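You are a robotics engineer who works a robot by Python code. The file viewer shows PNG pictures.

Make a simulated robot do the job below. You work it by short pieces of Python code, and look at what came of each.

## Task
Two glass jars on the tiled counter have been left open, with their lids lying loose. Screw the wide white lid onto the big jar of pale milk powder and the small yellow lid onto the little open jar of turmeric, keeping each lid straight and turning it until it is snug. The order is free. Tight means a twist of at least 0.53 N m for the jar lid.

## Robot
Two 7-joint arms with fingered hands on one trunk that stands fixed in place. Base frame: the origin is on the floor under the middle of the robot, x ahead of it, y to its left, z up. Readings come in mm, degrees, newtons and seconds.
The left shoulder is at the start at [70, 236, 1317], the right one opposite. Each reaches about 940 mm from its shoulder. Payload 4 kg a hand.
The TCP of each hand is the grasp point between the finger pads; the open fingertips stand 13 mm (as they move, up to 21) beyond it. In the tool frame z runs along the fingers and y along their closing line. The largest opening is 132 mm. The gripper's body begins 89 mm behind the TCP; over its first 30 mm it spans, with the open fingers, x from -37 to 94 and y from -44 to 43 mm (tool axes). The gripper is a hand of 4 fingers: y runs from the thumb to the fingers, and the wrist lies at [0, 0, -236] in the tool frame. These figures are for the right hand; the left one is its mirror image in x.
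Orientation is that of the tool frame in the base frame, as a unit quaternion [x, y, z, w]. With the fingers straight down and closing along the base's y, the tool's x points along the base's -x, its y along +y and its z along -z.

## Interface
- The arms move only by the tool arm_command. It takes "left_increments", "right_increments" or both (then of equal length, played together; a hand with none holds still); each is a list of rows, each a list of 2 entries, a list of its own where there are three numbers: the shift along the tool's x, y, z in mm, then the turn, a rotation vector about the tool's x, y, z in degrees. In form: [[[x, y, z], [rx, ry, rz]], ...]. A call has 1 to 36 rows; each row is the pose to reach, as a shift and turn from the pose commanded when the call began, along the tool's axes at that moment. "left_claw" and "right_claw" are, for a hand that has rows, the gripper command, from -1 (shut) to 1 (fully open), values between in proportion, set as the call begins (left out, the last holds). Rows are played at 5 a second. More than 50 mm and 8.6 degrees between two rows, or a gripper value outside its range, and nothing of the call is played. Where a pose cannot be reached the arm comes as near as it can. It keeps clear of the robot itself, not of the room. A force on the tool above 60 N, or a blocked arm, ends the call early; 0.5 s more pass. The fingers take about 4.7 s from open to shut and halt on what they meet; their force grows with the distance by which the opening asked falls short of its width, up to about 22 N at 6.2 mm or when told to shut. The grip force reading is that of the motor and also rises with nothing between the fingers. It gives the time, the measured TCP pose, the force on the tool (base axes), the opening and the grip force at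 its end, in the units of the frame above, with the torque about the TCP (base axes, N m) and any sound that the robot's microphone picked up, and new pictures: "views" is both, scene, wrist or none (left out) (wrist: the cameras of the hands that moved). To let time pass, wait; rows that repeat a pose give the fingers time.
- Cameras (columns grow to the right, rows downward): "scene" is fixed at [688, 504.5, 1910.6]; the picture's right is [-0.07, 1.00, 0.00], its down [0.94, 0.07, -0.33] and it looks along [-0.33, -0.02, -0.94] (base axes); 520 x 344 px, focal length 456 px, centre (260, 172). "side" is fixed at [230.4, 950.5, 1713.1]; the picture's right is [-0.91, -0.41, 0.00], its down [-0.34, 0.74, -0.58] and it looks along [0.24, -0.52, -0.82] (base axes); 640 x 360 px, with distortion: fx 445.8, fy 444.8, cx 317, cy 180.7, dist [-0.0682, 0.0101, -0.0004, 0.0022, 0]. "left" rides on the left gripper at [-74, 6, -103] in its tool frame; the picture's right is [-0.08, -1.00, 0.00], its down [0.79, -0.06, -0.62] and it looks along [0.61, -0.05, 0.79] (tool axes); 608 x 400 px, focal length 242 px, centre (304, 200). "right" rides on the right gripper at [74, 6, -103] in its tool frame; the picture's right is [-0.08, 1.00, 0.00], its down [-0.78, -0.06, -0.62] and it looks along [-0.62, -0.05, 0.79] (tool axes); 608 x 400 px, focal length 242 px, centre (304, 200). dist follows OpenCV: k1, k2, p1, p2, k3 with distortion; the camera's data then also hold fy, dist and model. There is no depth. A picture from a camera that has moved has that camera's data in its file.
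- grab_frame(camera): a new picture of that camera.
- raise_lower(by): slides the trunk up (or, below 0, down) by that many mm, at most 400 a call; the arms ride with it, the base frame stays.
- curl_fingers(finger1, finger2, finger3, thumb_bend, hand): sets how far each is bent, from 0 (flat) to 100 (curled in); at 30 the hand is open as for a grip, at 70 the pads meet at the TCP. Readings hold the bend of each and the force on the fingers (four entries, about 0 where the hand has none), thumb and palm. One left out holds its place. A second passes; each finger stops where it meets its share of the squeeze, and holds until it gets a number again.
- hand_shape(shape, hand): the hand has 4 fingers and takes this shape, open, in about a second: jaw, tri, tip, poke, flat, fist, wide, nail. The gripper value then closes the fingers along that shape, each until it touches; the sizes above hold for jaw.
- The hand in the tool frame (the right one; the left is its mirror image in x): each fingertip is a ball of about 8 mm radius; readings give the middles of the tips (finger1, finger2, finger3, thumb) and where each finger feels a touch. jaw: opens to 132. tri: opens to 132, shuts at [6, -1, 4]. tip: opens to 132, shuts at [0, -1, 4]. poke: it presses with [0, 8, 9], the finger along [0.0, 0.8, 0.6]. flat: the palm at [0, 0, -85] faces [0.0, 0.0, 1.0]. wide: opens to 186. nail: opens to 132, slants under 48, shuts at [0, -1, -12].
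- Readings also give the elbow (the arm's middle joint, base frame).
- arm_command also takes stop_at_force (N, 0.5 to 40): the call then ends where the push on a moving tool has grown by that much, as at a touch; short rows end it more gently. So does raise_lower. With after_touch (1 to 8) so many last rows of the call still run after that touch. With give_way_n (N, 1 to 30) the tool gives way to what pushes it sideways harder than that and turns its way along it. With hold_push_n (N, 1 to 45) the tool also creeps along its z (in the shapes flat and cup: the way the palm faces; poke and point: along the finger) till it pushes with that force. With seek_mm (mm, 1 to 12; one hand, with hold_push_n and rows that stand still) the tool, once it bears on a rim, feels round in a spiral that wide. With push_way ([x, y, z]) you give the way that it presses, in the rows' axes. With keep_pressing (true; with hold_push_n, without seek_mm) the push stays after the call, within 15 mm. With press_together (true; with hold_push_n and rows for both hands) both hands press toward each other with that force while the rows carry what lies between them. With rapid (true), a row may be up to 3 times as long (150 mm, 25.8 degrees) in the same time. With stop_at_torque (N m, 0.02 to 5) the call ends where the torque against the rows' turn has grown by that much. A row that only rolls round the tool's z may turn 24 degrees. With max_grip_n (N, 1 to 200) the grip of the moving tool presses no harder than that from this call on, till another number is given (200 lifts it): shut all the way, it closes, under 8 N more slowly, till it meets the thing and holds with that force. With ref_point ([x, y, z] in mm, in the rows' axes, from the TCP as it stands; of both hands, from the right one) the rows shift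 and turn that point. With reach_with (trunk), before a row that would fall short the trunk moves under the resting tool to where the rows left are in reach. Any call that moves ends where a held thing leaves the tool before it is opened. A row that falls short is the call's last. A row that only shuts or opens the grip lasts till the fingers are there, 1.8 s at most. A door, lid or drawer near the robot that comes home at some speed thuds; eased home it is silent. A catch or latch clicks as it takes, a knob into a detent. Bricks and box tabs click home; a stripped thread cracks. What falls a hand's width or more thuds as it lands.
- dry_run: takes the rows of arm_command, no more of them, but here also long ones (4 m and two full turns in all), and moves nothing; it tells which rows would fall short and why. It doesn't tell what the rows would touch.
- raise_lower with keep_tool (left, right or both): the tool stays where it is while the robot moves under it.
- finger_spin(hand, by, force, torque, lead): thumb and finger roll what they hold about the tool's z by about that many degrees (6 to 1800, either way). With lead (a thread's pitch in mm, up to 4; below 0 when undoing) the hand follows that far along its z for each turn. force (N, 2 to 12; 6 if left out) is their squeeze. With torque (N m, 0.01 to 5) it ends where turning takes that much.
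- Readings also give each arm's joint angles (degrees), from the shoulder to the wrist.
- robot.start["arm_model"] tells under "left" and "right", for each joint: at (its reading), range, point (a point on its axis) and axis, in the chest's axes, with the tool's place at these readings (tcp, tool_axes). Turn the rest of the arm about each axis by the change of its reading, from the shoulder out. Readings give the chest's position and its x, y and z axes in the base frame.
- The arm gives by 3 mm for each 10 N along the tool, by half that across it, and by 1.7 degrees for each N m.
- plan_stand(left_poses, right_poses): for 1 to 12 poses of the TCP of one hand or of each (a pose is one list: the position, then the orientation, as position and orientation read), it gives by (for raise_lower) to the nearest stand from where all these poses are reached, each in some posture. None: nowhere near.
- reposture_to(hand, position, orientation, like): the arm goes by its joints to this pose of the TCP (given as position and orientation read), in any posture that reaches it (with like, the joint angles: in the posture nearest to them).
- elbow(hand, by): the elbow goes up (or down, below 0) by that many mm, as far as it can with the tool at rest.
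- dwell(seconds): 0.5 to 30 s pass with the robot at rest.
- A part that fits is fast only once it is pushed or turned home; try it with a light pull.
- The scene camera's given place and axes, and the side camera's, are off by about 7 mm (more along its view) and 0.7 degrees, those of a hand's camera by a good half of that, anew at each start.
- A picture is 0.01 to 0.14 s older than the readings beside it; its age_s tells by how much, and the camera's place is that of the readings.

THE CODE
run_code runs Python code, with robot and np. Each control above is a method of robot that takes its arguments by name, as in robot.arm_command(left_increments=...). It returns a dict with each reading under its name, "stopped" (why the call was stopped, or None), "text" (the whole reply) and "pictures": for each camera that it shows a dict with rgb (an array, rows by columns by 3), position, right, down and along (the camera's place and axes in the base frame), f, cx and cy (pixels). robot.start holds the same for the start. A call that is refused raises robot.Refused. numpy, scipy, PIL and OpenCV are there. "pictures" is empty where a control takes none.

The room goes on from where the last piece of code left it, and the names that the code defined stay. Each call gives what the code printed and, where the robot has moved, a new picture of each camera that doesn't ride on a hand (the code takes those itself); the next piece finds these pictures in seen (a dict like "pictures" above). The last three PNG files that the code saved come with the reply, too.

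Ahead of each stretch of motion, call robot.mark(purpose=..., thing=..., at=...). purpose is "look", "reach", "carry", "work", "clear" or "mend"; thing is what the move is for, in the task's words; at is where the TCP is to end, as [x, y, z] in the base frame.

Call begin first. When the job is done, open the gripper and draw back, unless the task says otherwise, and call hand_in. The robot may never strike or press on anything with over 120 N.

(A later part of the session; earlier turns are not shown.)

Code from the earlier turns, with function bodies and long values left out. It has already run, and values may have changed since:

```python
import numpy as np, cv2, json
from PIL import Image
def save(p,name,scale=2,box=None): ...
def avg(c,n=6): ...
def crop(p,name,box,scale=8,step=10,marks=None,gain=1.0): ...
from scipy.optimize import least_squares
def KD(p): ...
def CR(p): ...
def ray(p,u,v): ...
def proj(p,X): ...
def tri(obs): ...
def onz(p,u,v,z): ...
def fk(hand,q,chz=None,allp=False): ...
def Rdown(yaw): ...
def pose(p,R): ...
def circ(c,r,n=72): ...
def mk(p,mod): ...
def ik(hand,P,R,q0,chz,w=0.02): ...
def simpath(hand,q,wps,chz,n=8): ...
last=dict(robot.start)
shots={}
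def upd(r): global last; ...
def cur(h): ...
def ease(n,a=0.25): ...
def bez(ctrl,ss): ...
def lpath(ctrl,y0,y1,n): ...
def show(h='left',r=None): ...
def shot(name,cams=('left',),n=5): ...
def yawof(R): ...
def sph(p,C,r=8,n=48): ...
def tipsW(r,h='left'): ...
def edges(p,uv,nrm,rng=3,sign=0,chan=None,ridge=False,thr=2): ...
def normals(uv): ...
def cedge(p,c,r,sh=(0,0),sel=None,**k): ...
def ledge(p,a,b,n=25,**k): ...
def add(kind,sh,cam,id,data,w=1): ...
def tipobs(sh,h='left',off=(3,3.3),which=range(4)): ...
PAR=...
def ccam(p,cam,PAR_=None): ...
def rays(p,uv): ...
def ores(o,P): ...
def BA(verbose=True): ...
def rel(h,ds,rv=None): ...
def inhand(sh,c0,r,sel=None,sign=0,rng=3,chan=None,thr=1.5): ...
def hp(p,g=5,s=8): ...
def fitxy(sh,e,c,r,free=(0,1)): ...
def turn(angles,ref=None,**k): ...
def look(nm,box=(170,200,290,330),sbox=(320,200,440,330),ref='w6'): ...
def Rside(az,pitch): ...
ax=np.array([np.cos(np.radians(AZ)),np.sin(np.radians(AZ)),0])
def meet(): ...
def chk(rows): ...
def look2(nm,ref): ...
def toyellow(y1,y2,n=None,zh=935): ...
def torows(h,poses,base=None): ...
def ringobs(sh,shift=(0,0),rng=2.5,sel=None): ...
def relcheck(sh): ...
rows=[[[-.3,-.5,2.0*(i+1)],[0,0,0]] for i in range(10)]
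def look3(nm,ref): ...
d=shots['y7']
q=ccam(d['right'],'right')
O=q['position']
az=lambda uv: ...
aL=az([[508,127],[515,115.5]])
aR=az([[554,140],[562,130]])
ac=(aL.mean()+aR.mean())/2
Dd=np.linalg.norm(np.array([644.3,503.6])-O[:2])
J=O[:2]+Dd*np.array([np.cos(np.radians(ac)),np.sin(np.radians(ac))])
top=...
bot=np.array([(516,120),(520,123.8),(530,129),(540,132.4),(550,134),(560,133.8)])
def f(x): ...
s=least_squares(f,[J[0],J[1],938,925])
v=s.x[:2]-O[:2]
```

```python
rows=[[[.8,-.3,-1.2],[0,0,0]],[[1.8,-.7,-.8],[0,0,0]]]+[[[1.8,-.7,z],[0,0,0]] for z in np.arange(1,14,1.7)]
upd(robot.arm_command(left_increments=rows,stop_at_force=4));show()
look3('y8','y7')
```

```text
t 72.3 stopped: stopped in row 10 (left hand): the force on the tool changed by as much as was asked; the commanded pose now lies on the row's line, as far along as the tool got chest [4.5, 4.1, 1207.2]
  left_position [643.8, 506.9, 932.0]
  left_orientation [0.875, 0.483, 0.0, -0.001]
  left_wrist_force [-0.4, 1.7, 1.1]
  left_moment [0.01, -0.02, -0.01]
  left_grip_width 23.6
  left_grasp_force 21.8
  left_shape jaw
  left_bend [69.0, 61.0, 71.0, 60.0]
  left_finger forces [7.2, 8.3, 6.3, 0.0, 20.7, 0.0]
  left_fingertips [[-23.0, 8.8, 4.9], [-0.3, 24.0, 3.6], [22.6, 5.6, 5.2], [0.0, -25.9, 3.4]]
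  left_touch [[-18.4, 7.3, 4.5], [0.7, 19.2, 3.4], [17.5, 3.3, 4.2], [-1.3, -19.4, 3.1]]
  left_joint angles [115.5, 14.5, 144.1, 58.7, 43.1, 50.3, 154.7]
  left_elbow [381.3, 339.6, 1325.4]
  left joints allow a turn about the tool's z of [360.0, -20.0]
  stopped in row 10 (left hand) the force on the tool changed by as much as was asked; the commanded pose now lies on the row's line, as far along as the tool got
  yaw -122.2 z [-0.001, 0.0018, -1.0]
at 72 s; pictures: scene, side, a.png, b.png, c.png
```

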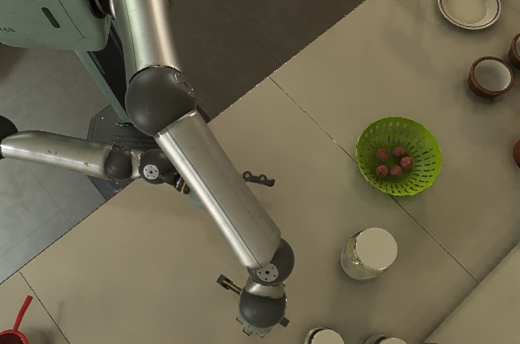

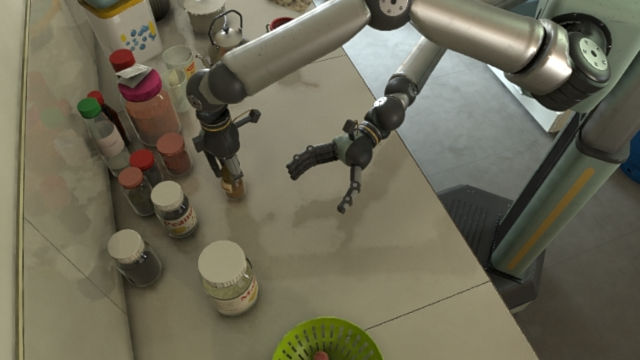

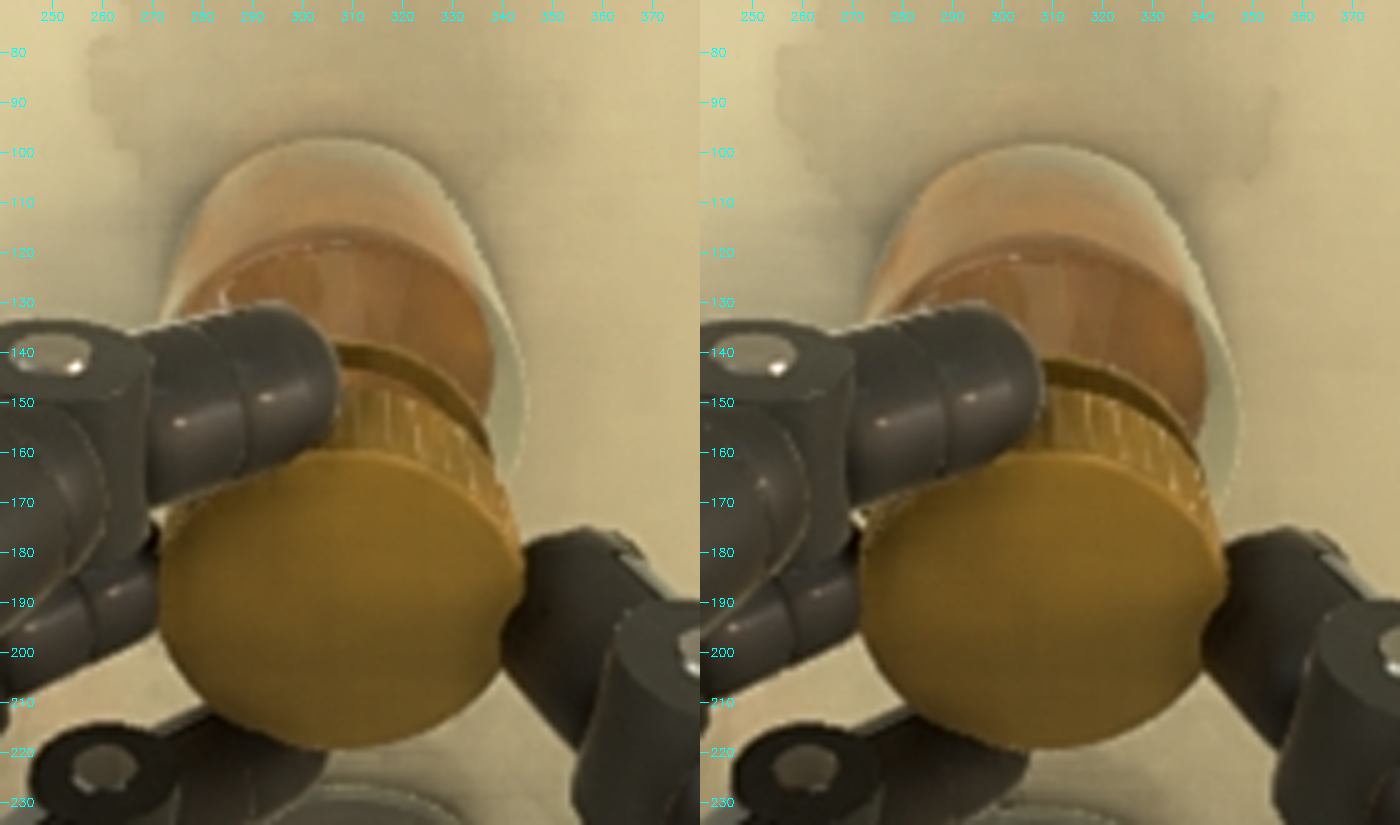

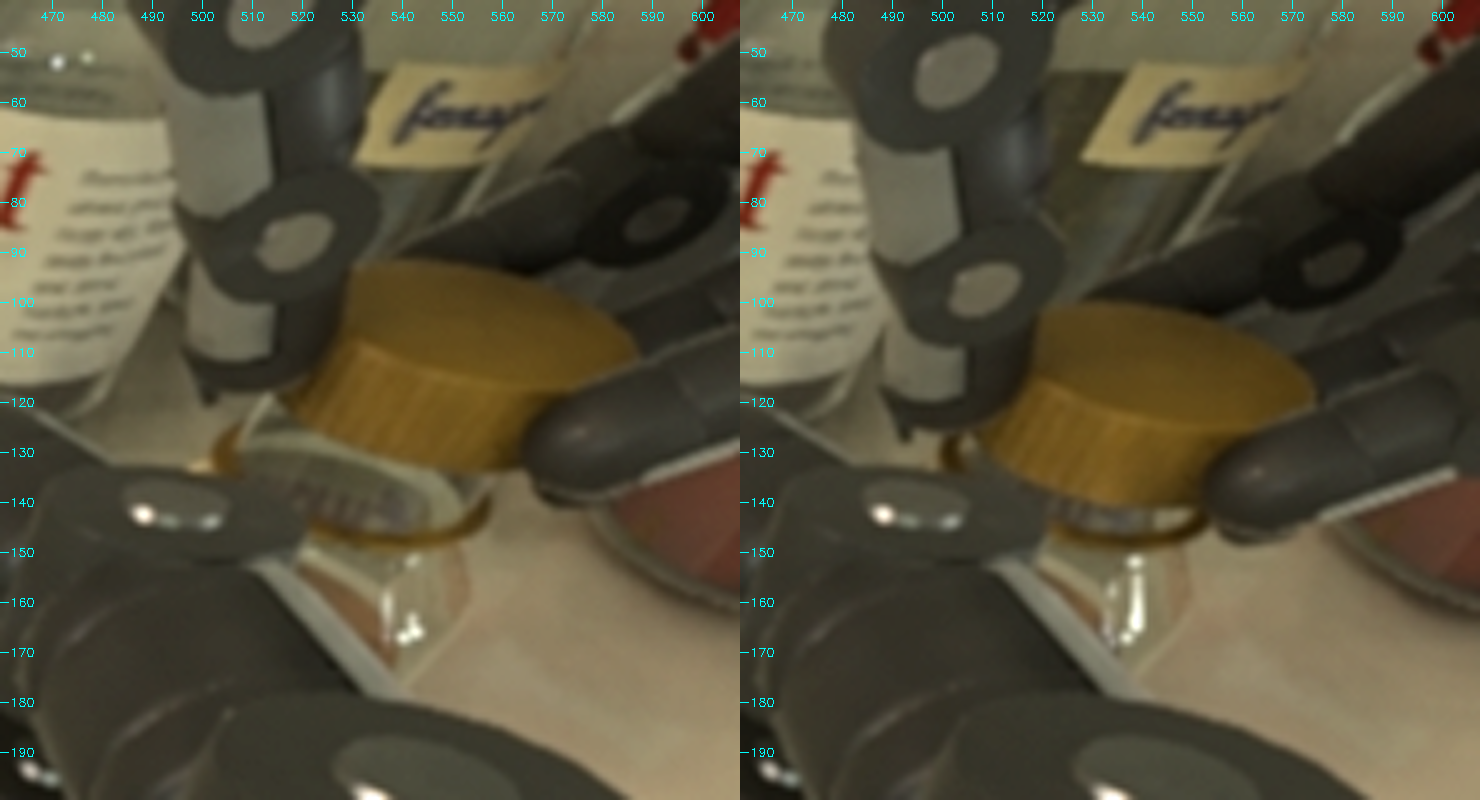

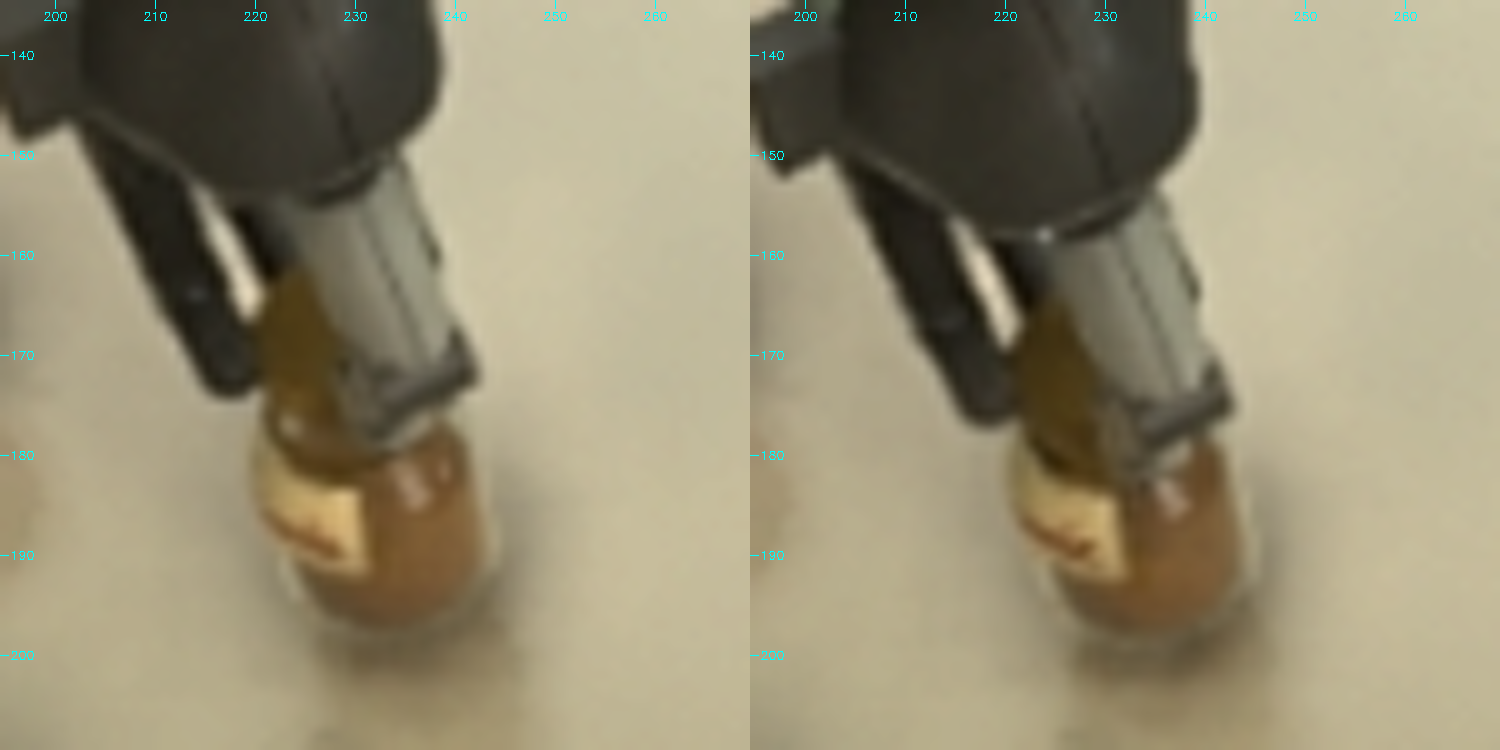

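```python
robot.mark(purpose='work',thing='small yellow lid',at=[644,506,929])
turn([0,0,0,3,10]+list(range(20,141,12)),ref=[-.5,-.3,0],hold_push_n=10,stop_at_torque=0.2);show()
look3('y9','y8')
```

```text
t 75.9 stopped: None chest [3.1, 1.8, 1207.7]
  left_position [642.4, 507.2, 928.7]
  left_orientation [0.756, -0.655, -0.002, -0.003]
  left_wrist_force [-1.6, 0.2, 10.7]
  left_moment [-0.02, 0.02, 0.05]
  left_grip_width 24.0
  left_grasp_force 22.0
  left_shape jaw
  left_bend [70.0, 61.0, 71.0, 60.0]
  left_finger forces [8.5, 8.7, 6.7, 0.1, 20.6, 0.1]
  left_fingertips [[-23.0, 8.8, 4.9], [-0.3, 24.0, 3.6], [23.2, 5.2, 4.4], [0.0, -25.9, 3.4]]
  left_touch [[-17.9, 6.0, 3.8], [1.2, 17.9, 4.5], [17.5, 3.0, 4.2], [-1.5, -20.5, 2.5]]
  left_joint angles [101.4, 12.7, 115.4, 38.7, 80.4, 28.7, 46.6]
  left_elbow [396.1, 338.5, 1261.0]
  left joints allow a turn about the tool's z of [220.0, -160.0]
  yaw 98.2 z [0.0009, 0.0072, -1.0]
at 76 s; pictures: scene, side, a.png, b.png, c.png
```

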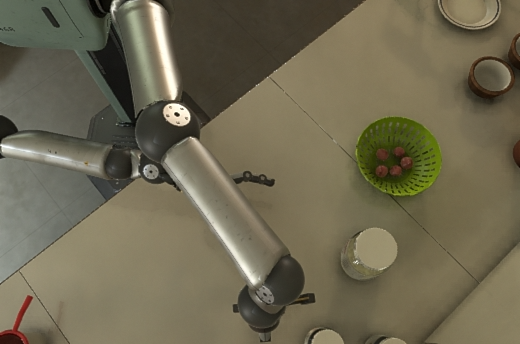

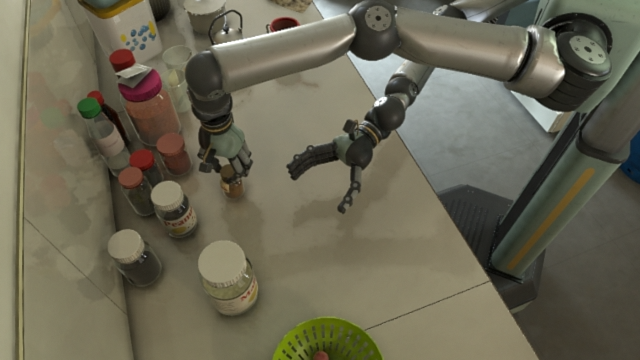

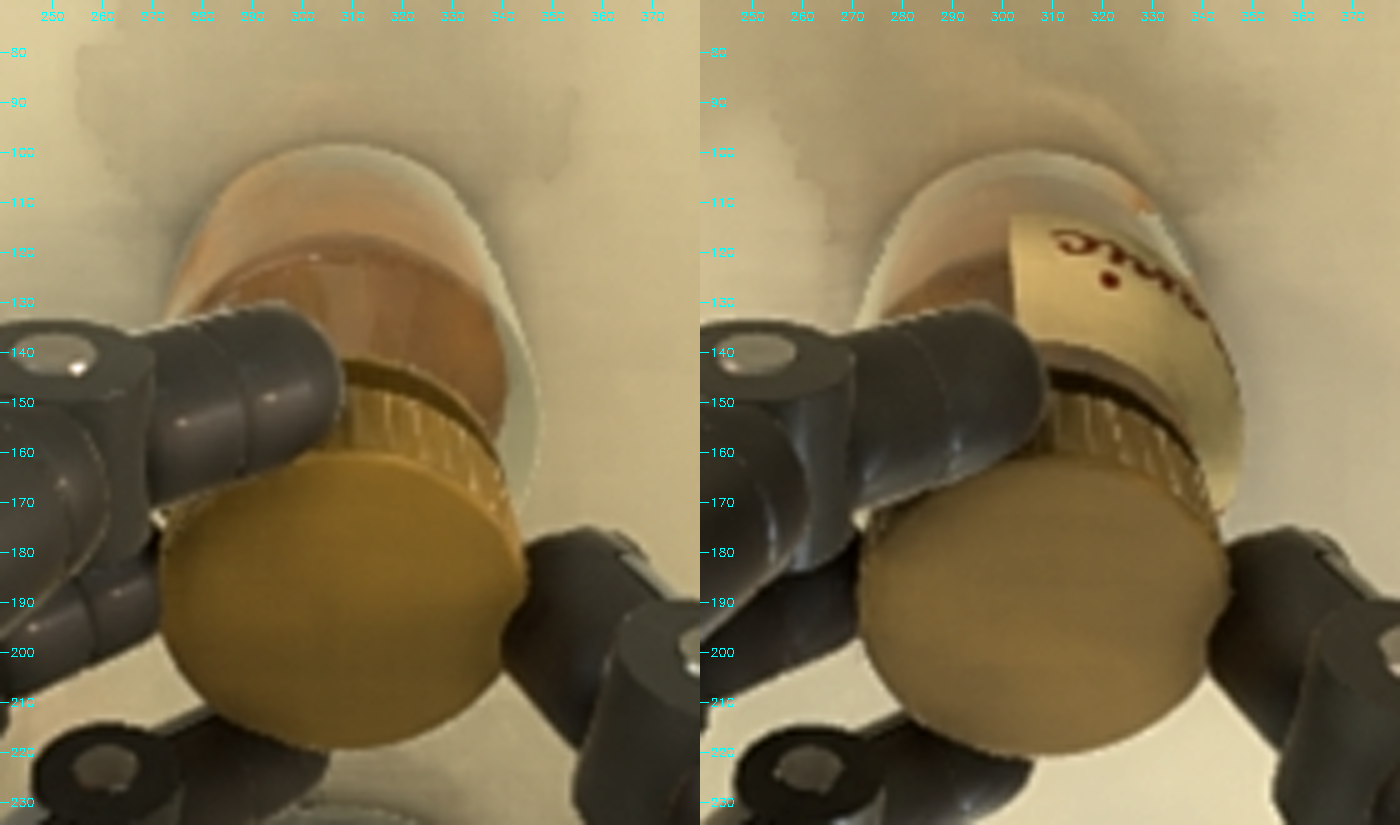

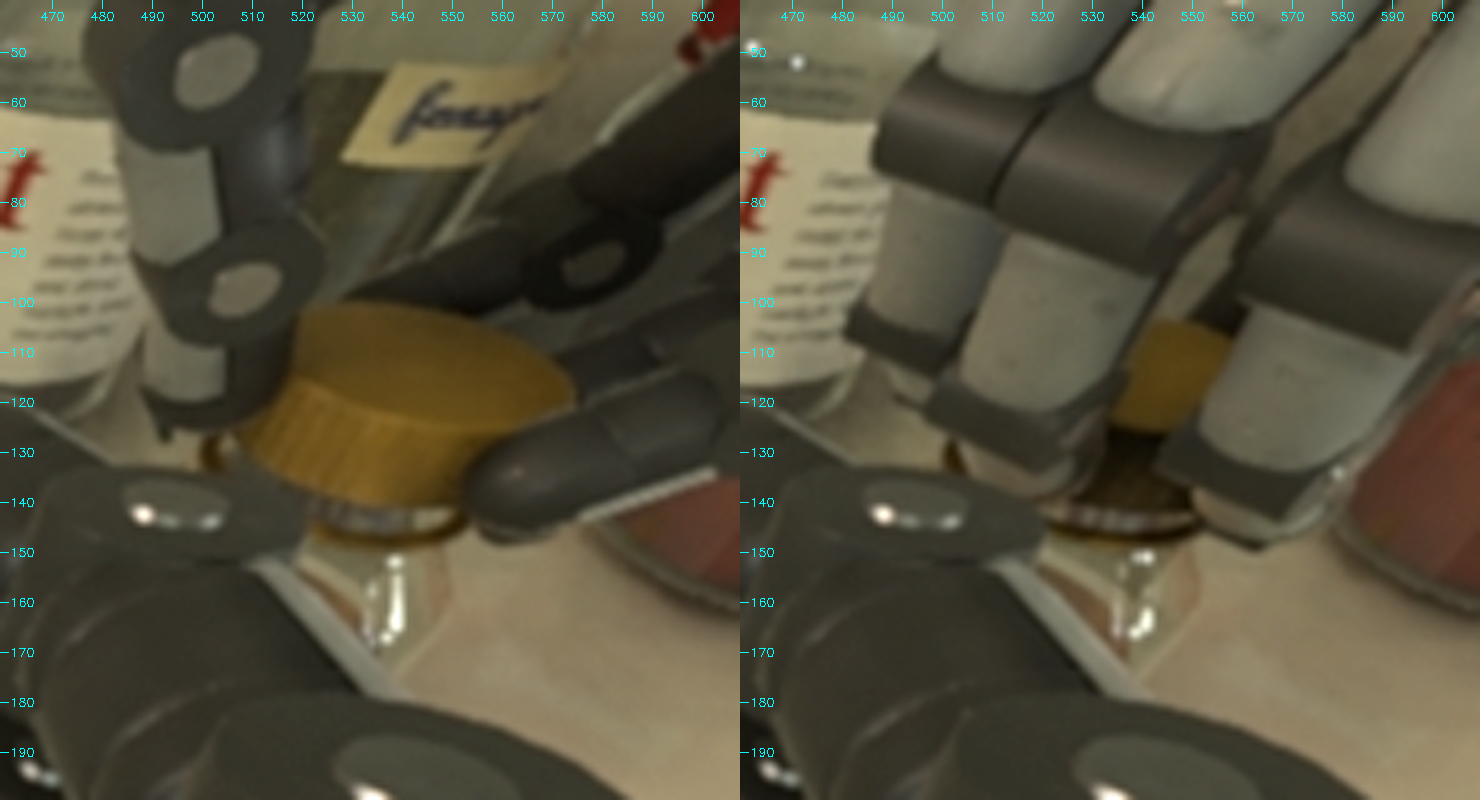

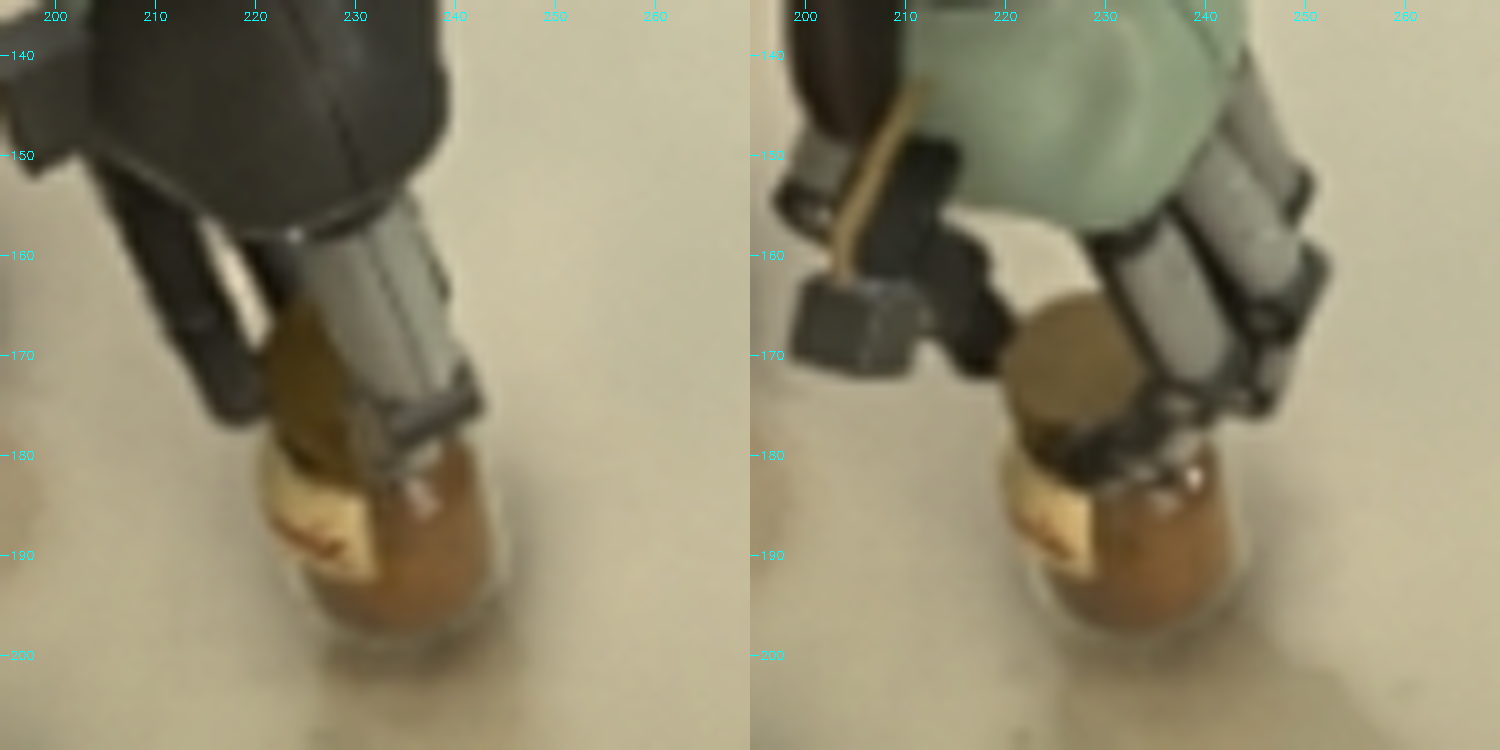

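```python
turn([4,12]+list(range(24,85,12))+[92],ref=[-.5,-.3,0],hold_push_n=10,stop_at_torque=0.15);show()
d=shot('y10',('left','right','scene','side'))
robot.mark(purpose='carry',thing='little jar of turmeric',at=[441,485,1006])
upd(robot.arm_command(left_increments=rel('left',[[0,0,z] for z in(2,6,10,13)])));show()
look3('y11','y10')
```

```text
t 78.2 stopped: None chest [3.6, 1.7, 1207.7]
  left_position [643.1, 506.2, 928.7]
  left_orientation [-0.054, 0.999, 0.003, -0.001]
  left_wrist_force [0.8, 0.0, 8.7]
  left_moment [0.0, -0.03, 0.04]
  left_grip_width 24.0
  left_grasp_force 22.0
  left_shape jaw
  left_bend [70.0, 61.0, 71.0, 60.0]
  left_finger forces [8.3, 8.4, 6.8, 0.1, 20.7, 0.0]
  left_fingertips [[-23.0, 8.8, 4.9], [-0.3, 24.0, 3.6], [23.2, 5.2, 4.4], [0.0, -25.9, 3.4]]
  left_touch [[-17.9, 5.2, 4.3], [1.2, 17.2, 3.8], [17.9, 3.0, 3.9], [-1.4, -20.7, 2.4]]
  left_joint angles [98.9, 14.1, 109.7, 32.6, 85.1, 23.3, -40.2]
  left_elbow [398.9, 349.7, 1250.8]
  left joints allow a turn about the tool's z of [130.0, -250.0]
  yaw 6.2 z [-0.0023, 0.0059, -1.0]
t 80.1 stopped: None chest [5.3, 3.5, 1206.7]
  left_position [641.3, 507.3, 936.7]
  left_orientation [-0.051, 0.999, 0.004, -0.002]
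  left_wrist_force [0.4, -0.8, -1.8]
  left_moment [-0.04, -0.07, 0.01]
  left_grip_width 23.6
  left_grasp_force 22.2
  left_shape jaw
  left_bend [70.0, 61.0, 71.0, 60.0]
  left_finger forces [8.1, 8.3, 6.5, 0.0, 19.7, 0.0]
  left_fingertips [[-23.0, 8.8, 4.9], [-0.3, 24.0, 3.6], [23.3, 5.9, 5.0], [0.0, -25.9, 3.4]]
  left_touch [[-18.1, 7.4, 4.1], [-0.7, 18.7, 3.8], [18.5, 4.2, 3.8], [-1.5, -20.5, 3.3]]
  left_joint angles [103.1, 12.3, 116.1, 40.6, 80.3, 30.4, -46.7]
  left_elbow [397.7, 336.9, 1268.1]
  left joints allow a turn about the tool's z of [130.0, -250.0]
  yaw 5.8 z [-0.0044, 0.0078, -1.0]
at 80 s; pictures: scene, side, a.png, b.png, c.png
```

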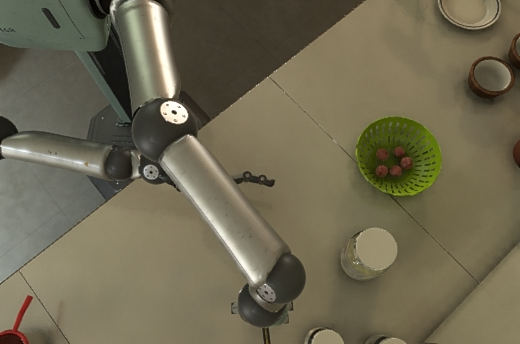

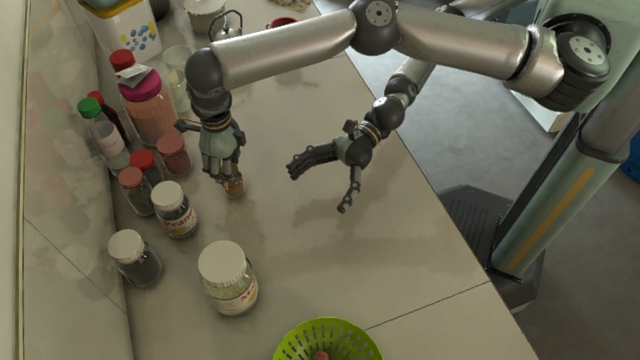

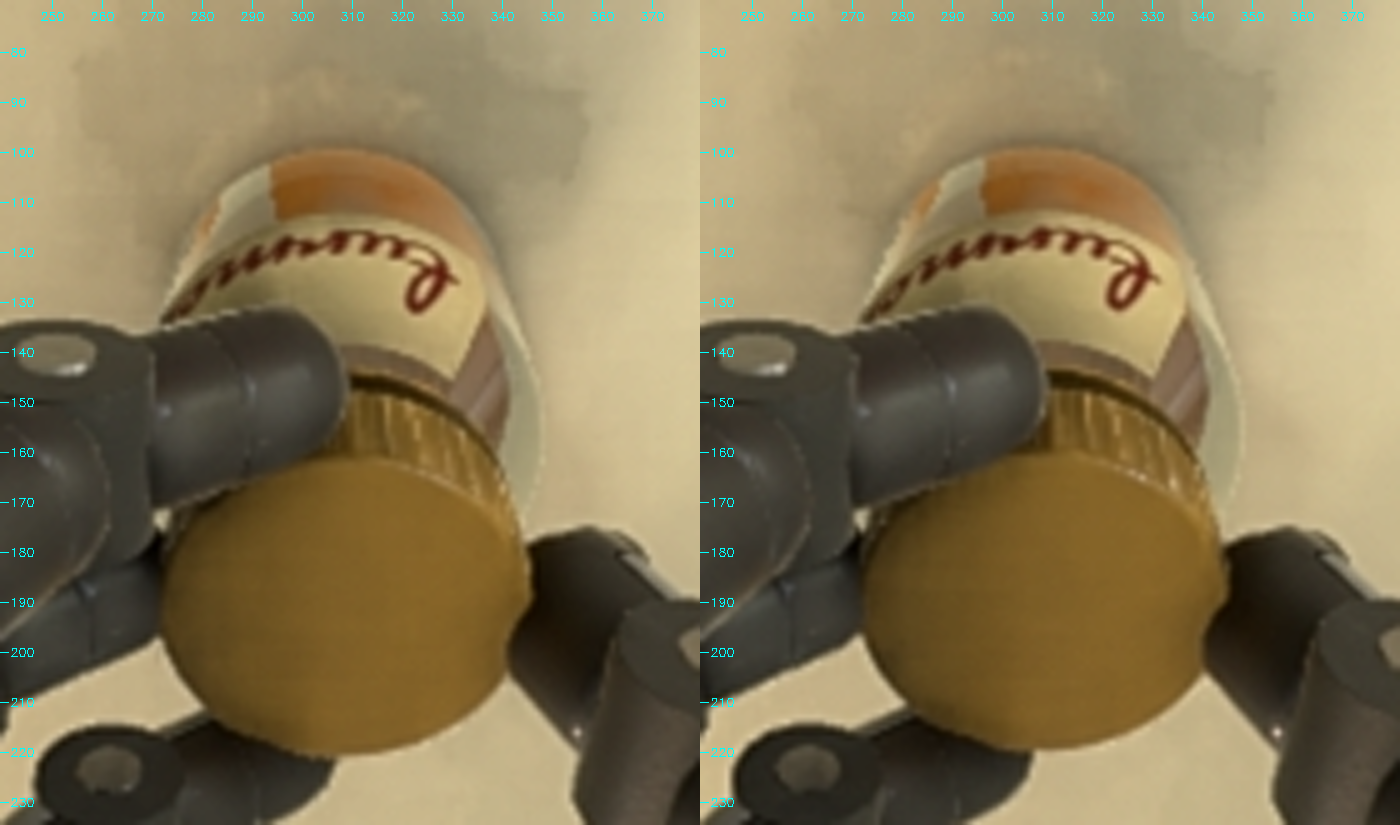

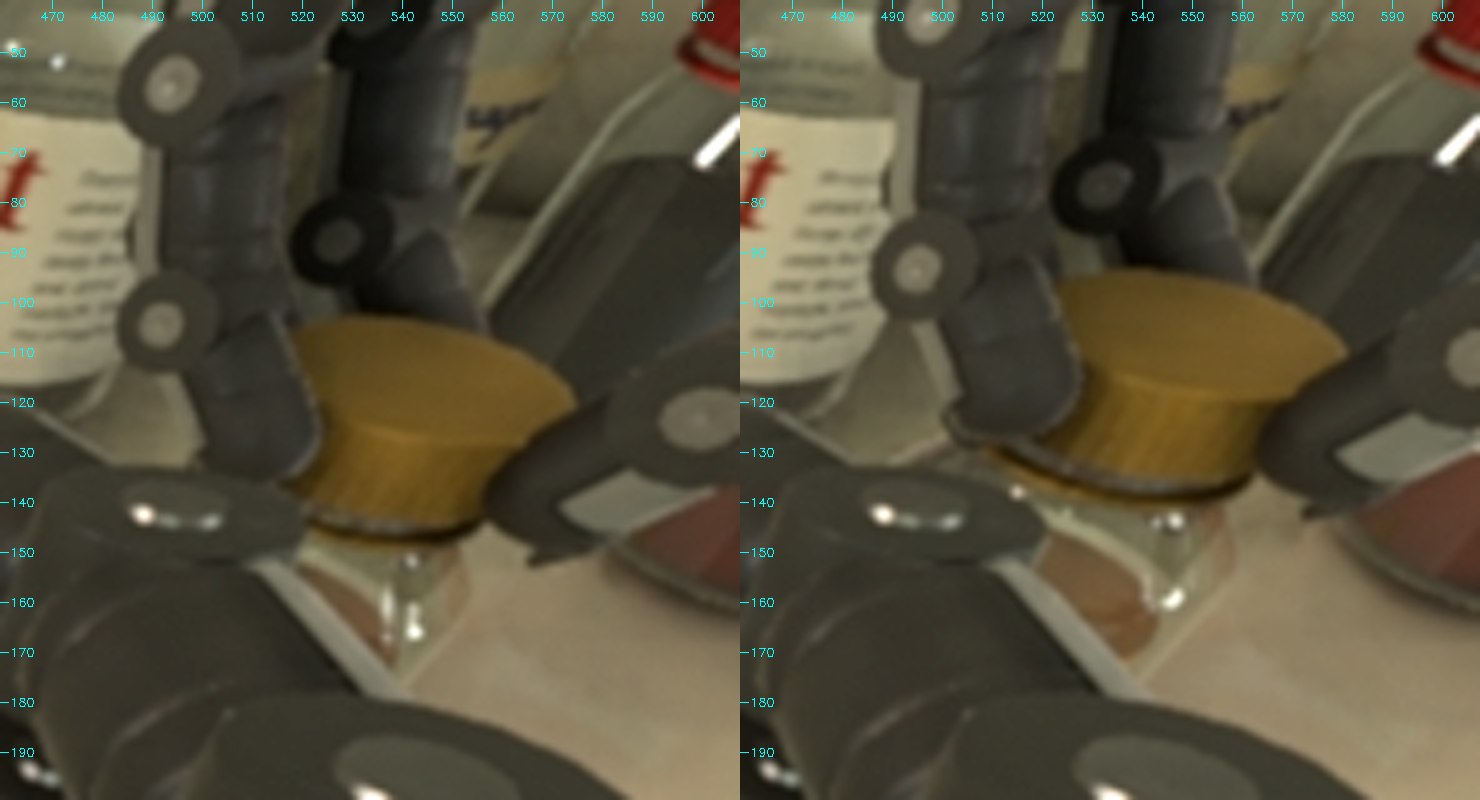

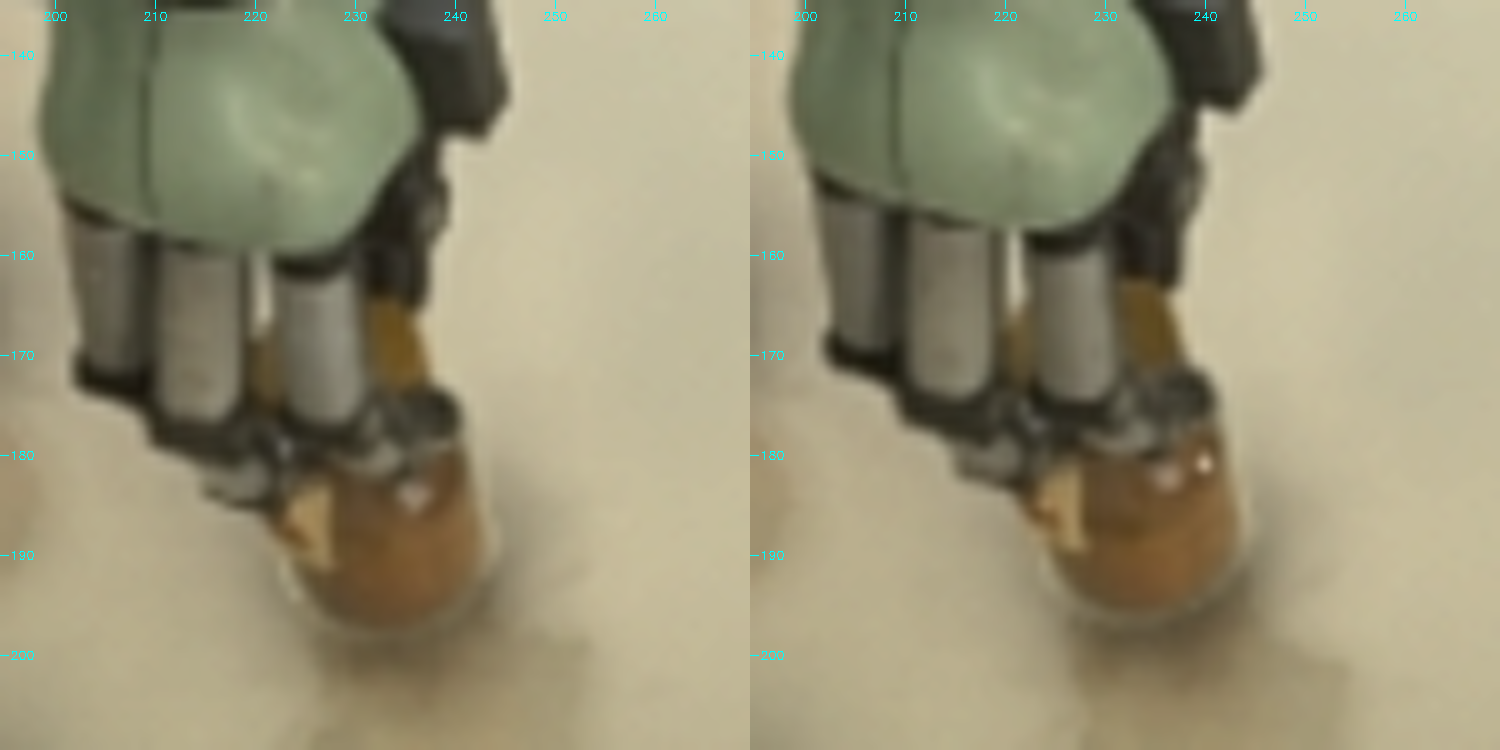

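```python
pR,RR=cur('right');C=pR+RR.apply([0,-1.5,4]);tg=C+[0,0,52.7];print(tg)
p0=cur('left')[0]
ps=lpath([[600,540,1003],tg+ax*120,tg],5.8,40,13)
tips=tipsW(last,'right');print(min(np.linalg.norm(P[:2]-tips[1][:2]) for P,_ in ps))
k=dict(left_increments=torows('left',ps),right_increments=[[[0,0,0],[0,0,0]]]*13)
t=robot.dry_run(**k)['text'];print(t)
if t.startswith('every'):
    upd(robot.arm_command(**k,right_claw=0.25));show();show('right')
    pR,RR=cur('right');print('jar in right tool',RR.inv().apply(cur('left')[0]-[0,0,52.7]-pR))
    d=shot('y12',('left','right','scene','side'))
    q=ccam(d['right'],'right');T=cur('left')[0]
    crop(q,'a.png',(130,0,480,300),4,step=20,gain=1.6,marks=mk(q,[(T-[0,0,78.7],25),(T-[0,0,30.7],25)])+[(sph(q,c),(0,255,0)) for c in tipsW(last,'right')])
    crop(d['left'],'b.png',(170,30,450,300),4,step=20,gain=1.4)
```

```text
[ 440.7   485.61 1003.68]
69.50194518913509
every row is in reach
left fingertips at the last pose, as now bent (base frame): [[453.0, 506.0, 998.0], [426.0, 503.0, 999.0], [420.0, 474.0, 998.0], [458.0, 464.0, 1001.0]]
right fingertips at the last pose, as now bent (base frame): [[508.0, 468.0, 973.0], [507.0, 465.0, 950.0], [505.0, 461.0, 928.0], [375.0, 506.0, 950.0]]
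t 83.9 stopped: None chest [5.0, 3.0, 1207.4]
  left_position [443.6, 483.0, 1004.2]
  left_orientation [-0.343, 0.939, -0.003, -0.002]
  left_wrist_force [-0.1, 0.0, -1.6]
  left_moment [0.01, 0.0, -0.01]
  left_grip_width 23.6
  left_grasp_force 21.4
  left_shape jaw
  left_bend [70.0, 61.0, 71.0, 60.0]
  left_finger forces [8.3, 8.2, 6.6, 0.0, 19.3, 0.1]
  left_fingertips [[-23.0, 8.8, 4.9], [-0.3, 24.0, 3.6], [23.3, 5.9, 5.0], [0.0, -25.9, 3.4]]
  left_touch [[-17.9, 6.8, 3.9], [0.6, 19.5, 3.8], [19.2, 3.0, 3.9], [-1.1, -19.8, 2.5]]
  left_joint angles [124.6, -9.2, 109.3, 108.1, 66.6, 28.2, -58.9]
  left_elbow [360.9, 208.9, 1397.0]
  left joints allow a turn about the tool's z of [110.0, -250.0]
  yaw 40.1 z [-0.0017, -0.007, -1.0]
t 83.9 stopped: None chest [5.0, 3.0, 1207.4]
  right_position [441.0, 481.6, 951.4]
  right_orientation [0.621, 0.451, 0.519, -0.376]
  right_wrist_force [-0.4, -0.1, 0.1]
  right_moment [0.0, 0.0, 0.01]
  right_grip_width 81.4
  right_grasp_force 0.0
  right_shape jaw
  right_bend [45.0, 45.0, 45.0, 45.0]
  right_finger forces [0.1, 0.0, 0.0, 0.0, 0.0, 0.0]
  right_fingertips [[23.6, 49.5, 4.7], [0.4, 49.0, 5.3], [-23.3, 48.3, 5.3], [0.3, -50.9, 4.5]]
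  right_joint angles [52.1, -17.8, -88.1, 70.6, 1.4, -19.0, 142.5]
  right_elbow [324.8, -100.4, 1011.4]
  right joints allow a turn about the tool's z of [0.0, -350.0]
  yaw -108.1 z [0.3055, 0.9353, -0.1783]
jar in right tool [0.48 2.04 2.09]
at 84 s; pictures: scene, side, a.png, b.png
```

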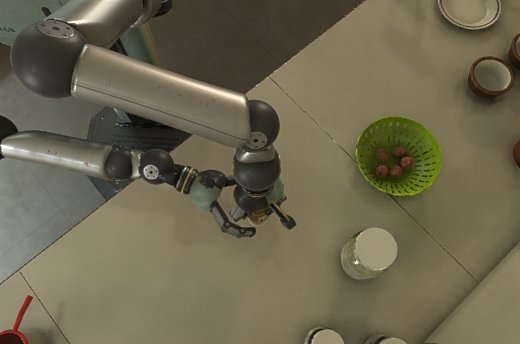

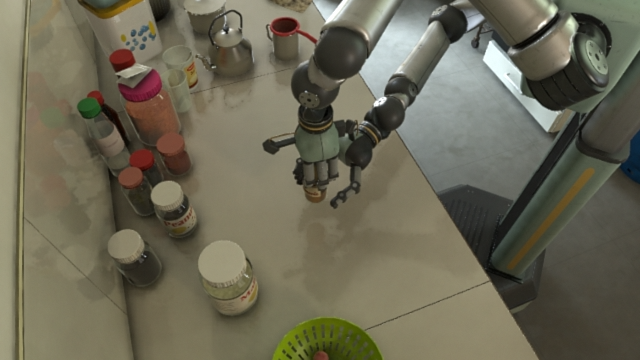

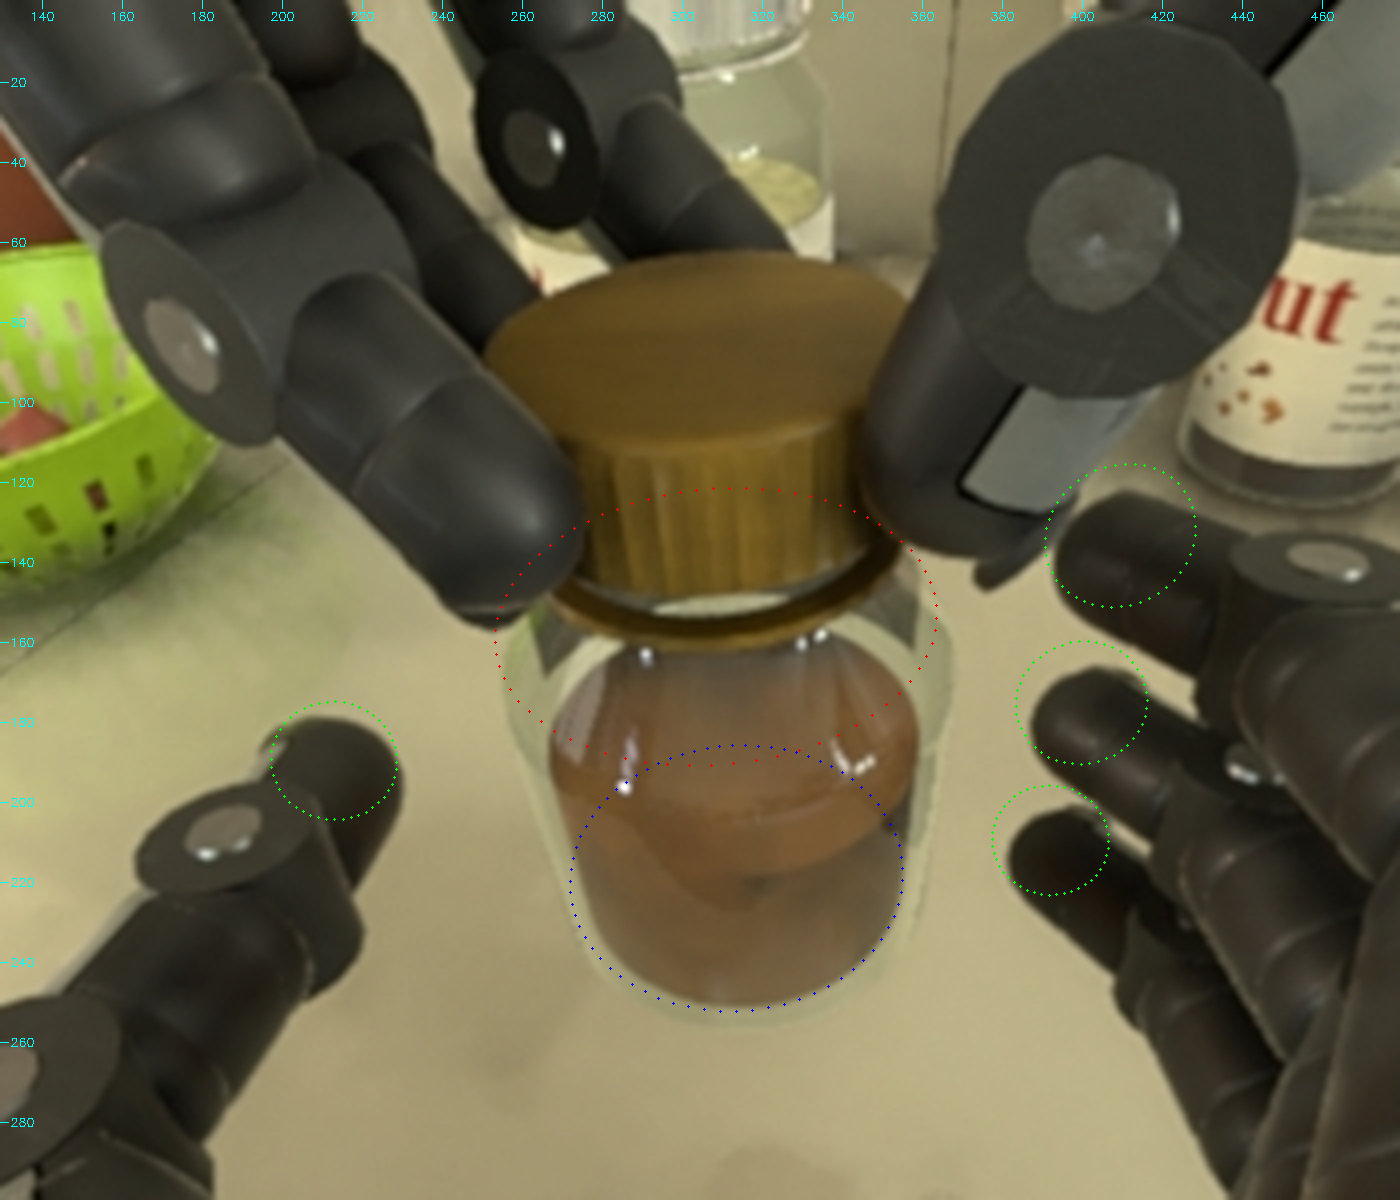

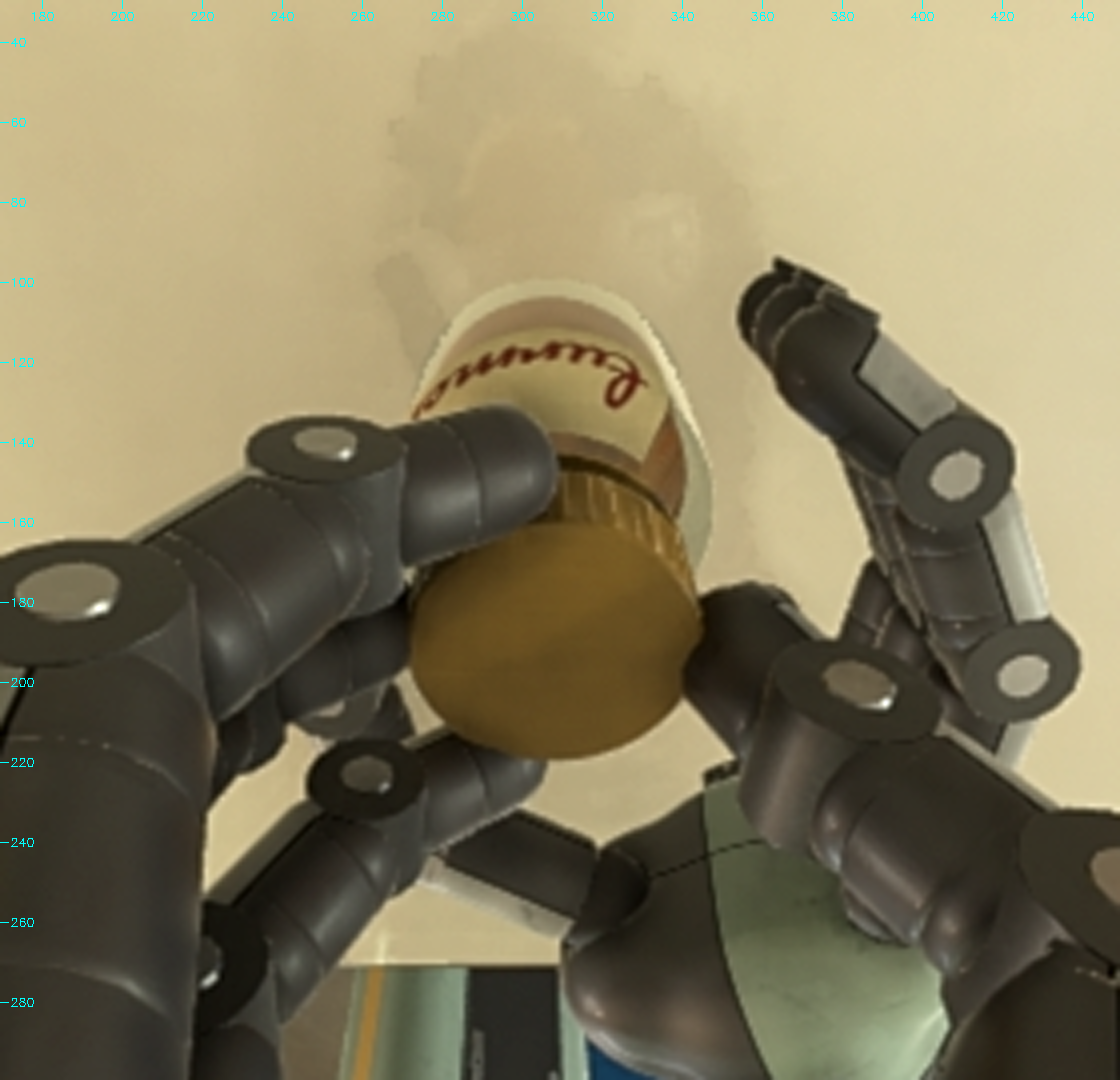

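```python
robot.mark(purpose='reach',thing='little jar of turmeric',at=[444,479,951])
upd(robot.arm_command(right_increments=[[[0,3.5*s,-1.5*s],[0,0,0]] for s in(.25,.5,.75,1,1,1)],right_claw=-1));show('right');show()
def look4(nm,ref):
    d=shot(nm,('left','right','scene','side'))
    Image.fromarray(np.hstack([crop(shots[k]['right'],None,(200,40,430,275),3.6,step=20,gain=1.8) for k in(ref,nm)])).save('a.png')
    Image.fromarray(np.hstack([crop(shots[k]['left'],None,(220,70,420,260),4,step=20,gain=1.5) for k in(ref,nm)])).save('b.png')
look4('y13','y12')
r=robot.grab_frame(camera='right');print(r['text'])
```

```text
t 87.1 stopped: None chest [4.9, 2.8, 1207.4]
  right_position [442.4, 478.5, 950.7]
  right_orientation [0.621, 0.451, 0.52, -0.375]
  right_wrist_force [-0.1, 0.7, -0.9]
  right_mean force [-0.16, 1.57, 0.11]
  right_moment [-0.05, 0.02, -0.04]
  right_grip_width 45.0
  right_grasp_force 22.6
  right_shape jaw
  right_bend [58.0, 57.0, 56.0, 56.0]
  right_finger forces [8.0, 8.0, 6.2, 0.1, 22.0, 0.1]
  right_fingertips [[22.8, 28.1, 4.6], [0.3, 30.2, 6.3], [-22.8, 31.0, 5.8], [-0.3, -31.3, 3.1]]
  right_touch [[19.6, 22.9, 4.6], [-0.2, 24.5, 3.5], [-20.8, 25.7, 5.6], [-0.2, -26.1, 0.4]]
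  right_joint angles [52.2, -17.5, -87.9, 70.7, 1.2, -18.8, 142.4]
  right_elbow [325.6, -100.8, 1012.7]
  right joints allow a turn about the tool's z of [0.0, -350.0]
  yaw -108.2 z [0.3076, 0.9347, -0.178]
t 87.1 stopped: None chest [4.9, 2.8, 1207.4]
  left_position [441.6, 483.4, 1004.2]
  left_orientation [-0.343, 0.939, -0.003, -0.002]
  left_wrist_force [0.2, -1.0, -1.1]
  left_mean force [-0.31, -1.56, -1.74]
  left_moment [-0.07, 0.06, 0.04]
  left_grip_width 23.7
  left_grasp_force 22.4
  left_shape jaw
  left_bend [69.0, 60.0, 71.0, 60.0]
  left_finger forces [8.3, 7.2, 7.4, 0.1, 20.3, 0.0]
  left_fingertips [[-23.0, 8.8, 4.9], [-0.1, 24.7, 4.0], [23.3, 5.9, 5.0], [0.0, -25.9, 3.4]]
  left_touch [[-17.2, 7.6, 4.0], [1.2, 19.7, 3.3], [19.0, 3.8, 4.2], [-1.6, -18.9, 1.9]]
  left_joint angles [124.7, -9.2, 109.3, 108.1, 66.7, 28.4, -58.8]
  left_elbow [362.2, 208.7, 1395.8]
  yaw 40.1 z [-0.0017, -0.007, -1.0]
taken
at 87 s; pictures: scene, side, a.png, b.png
```

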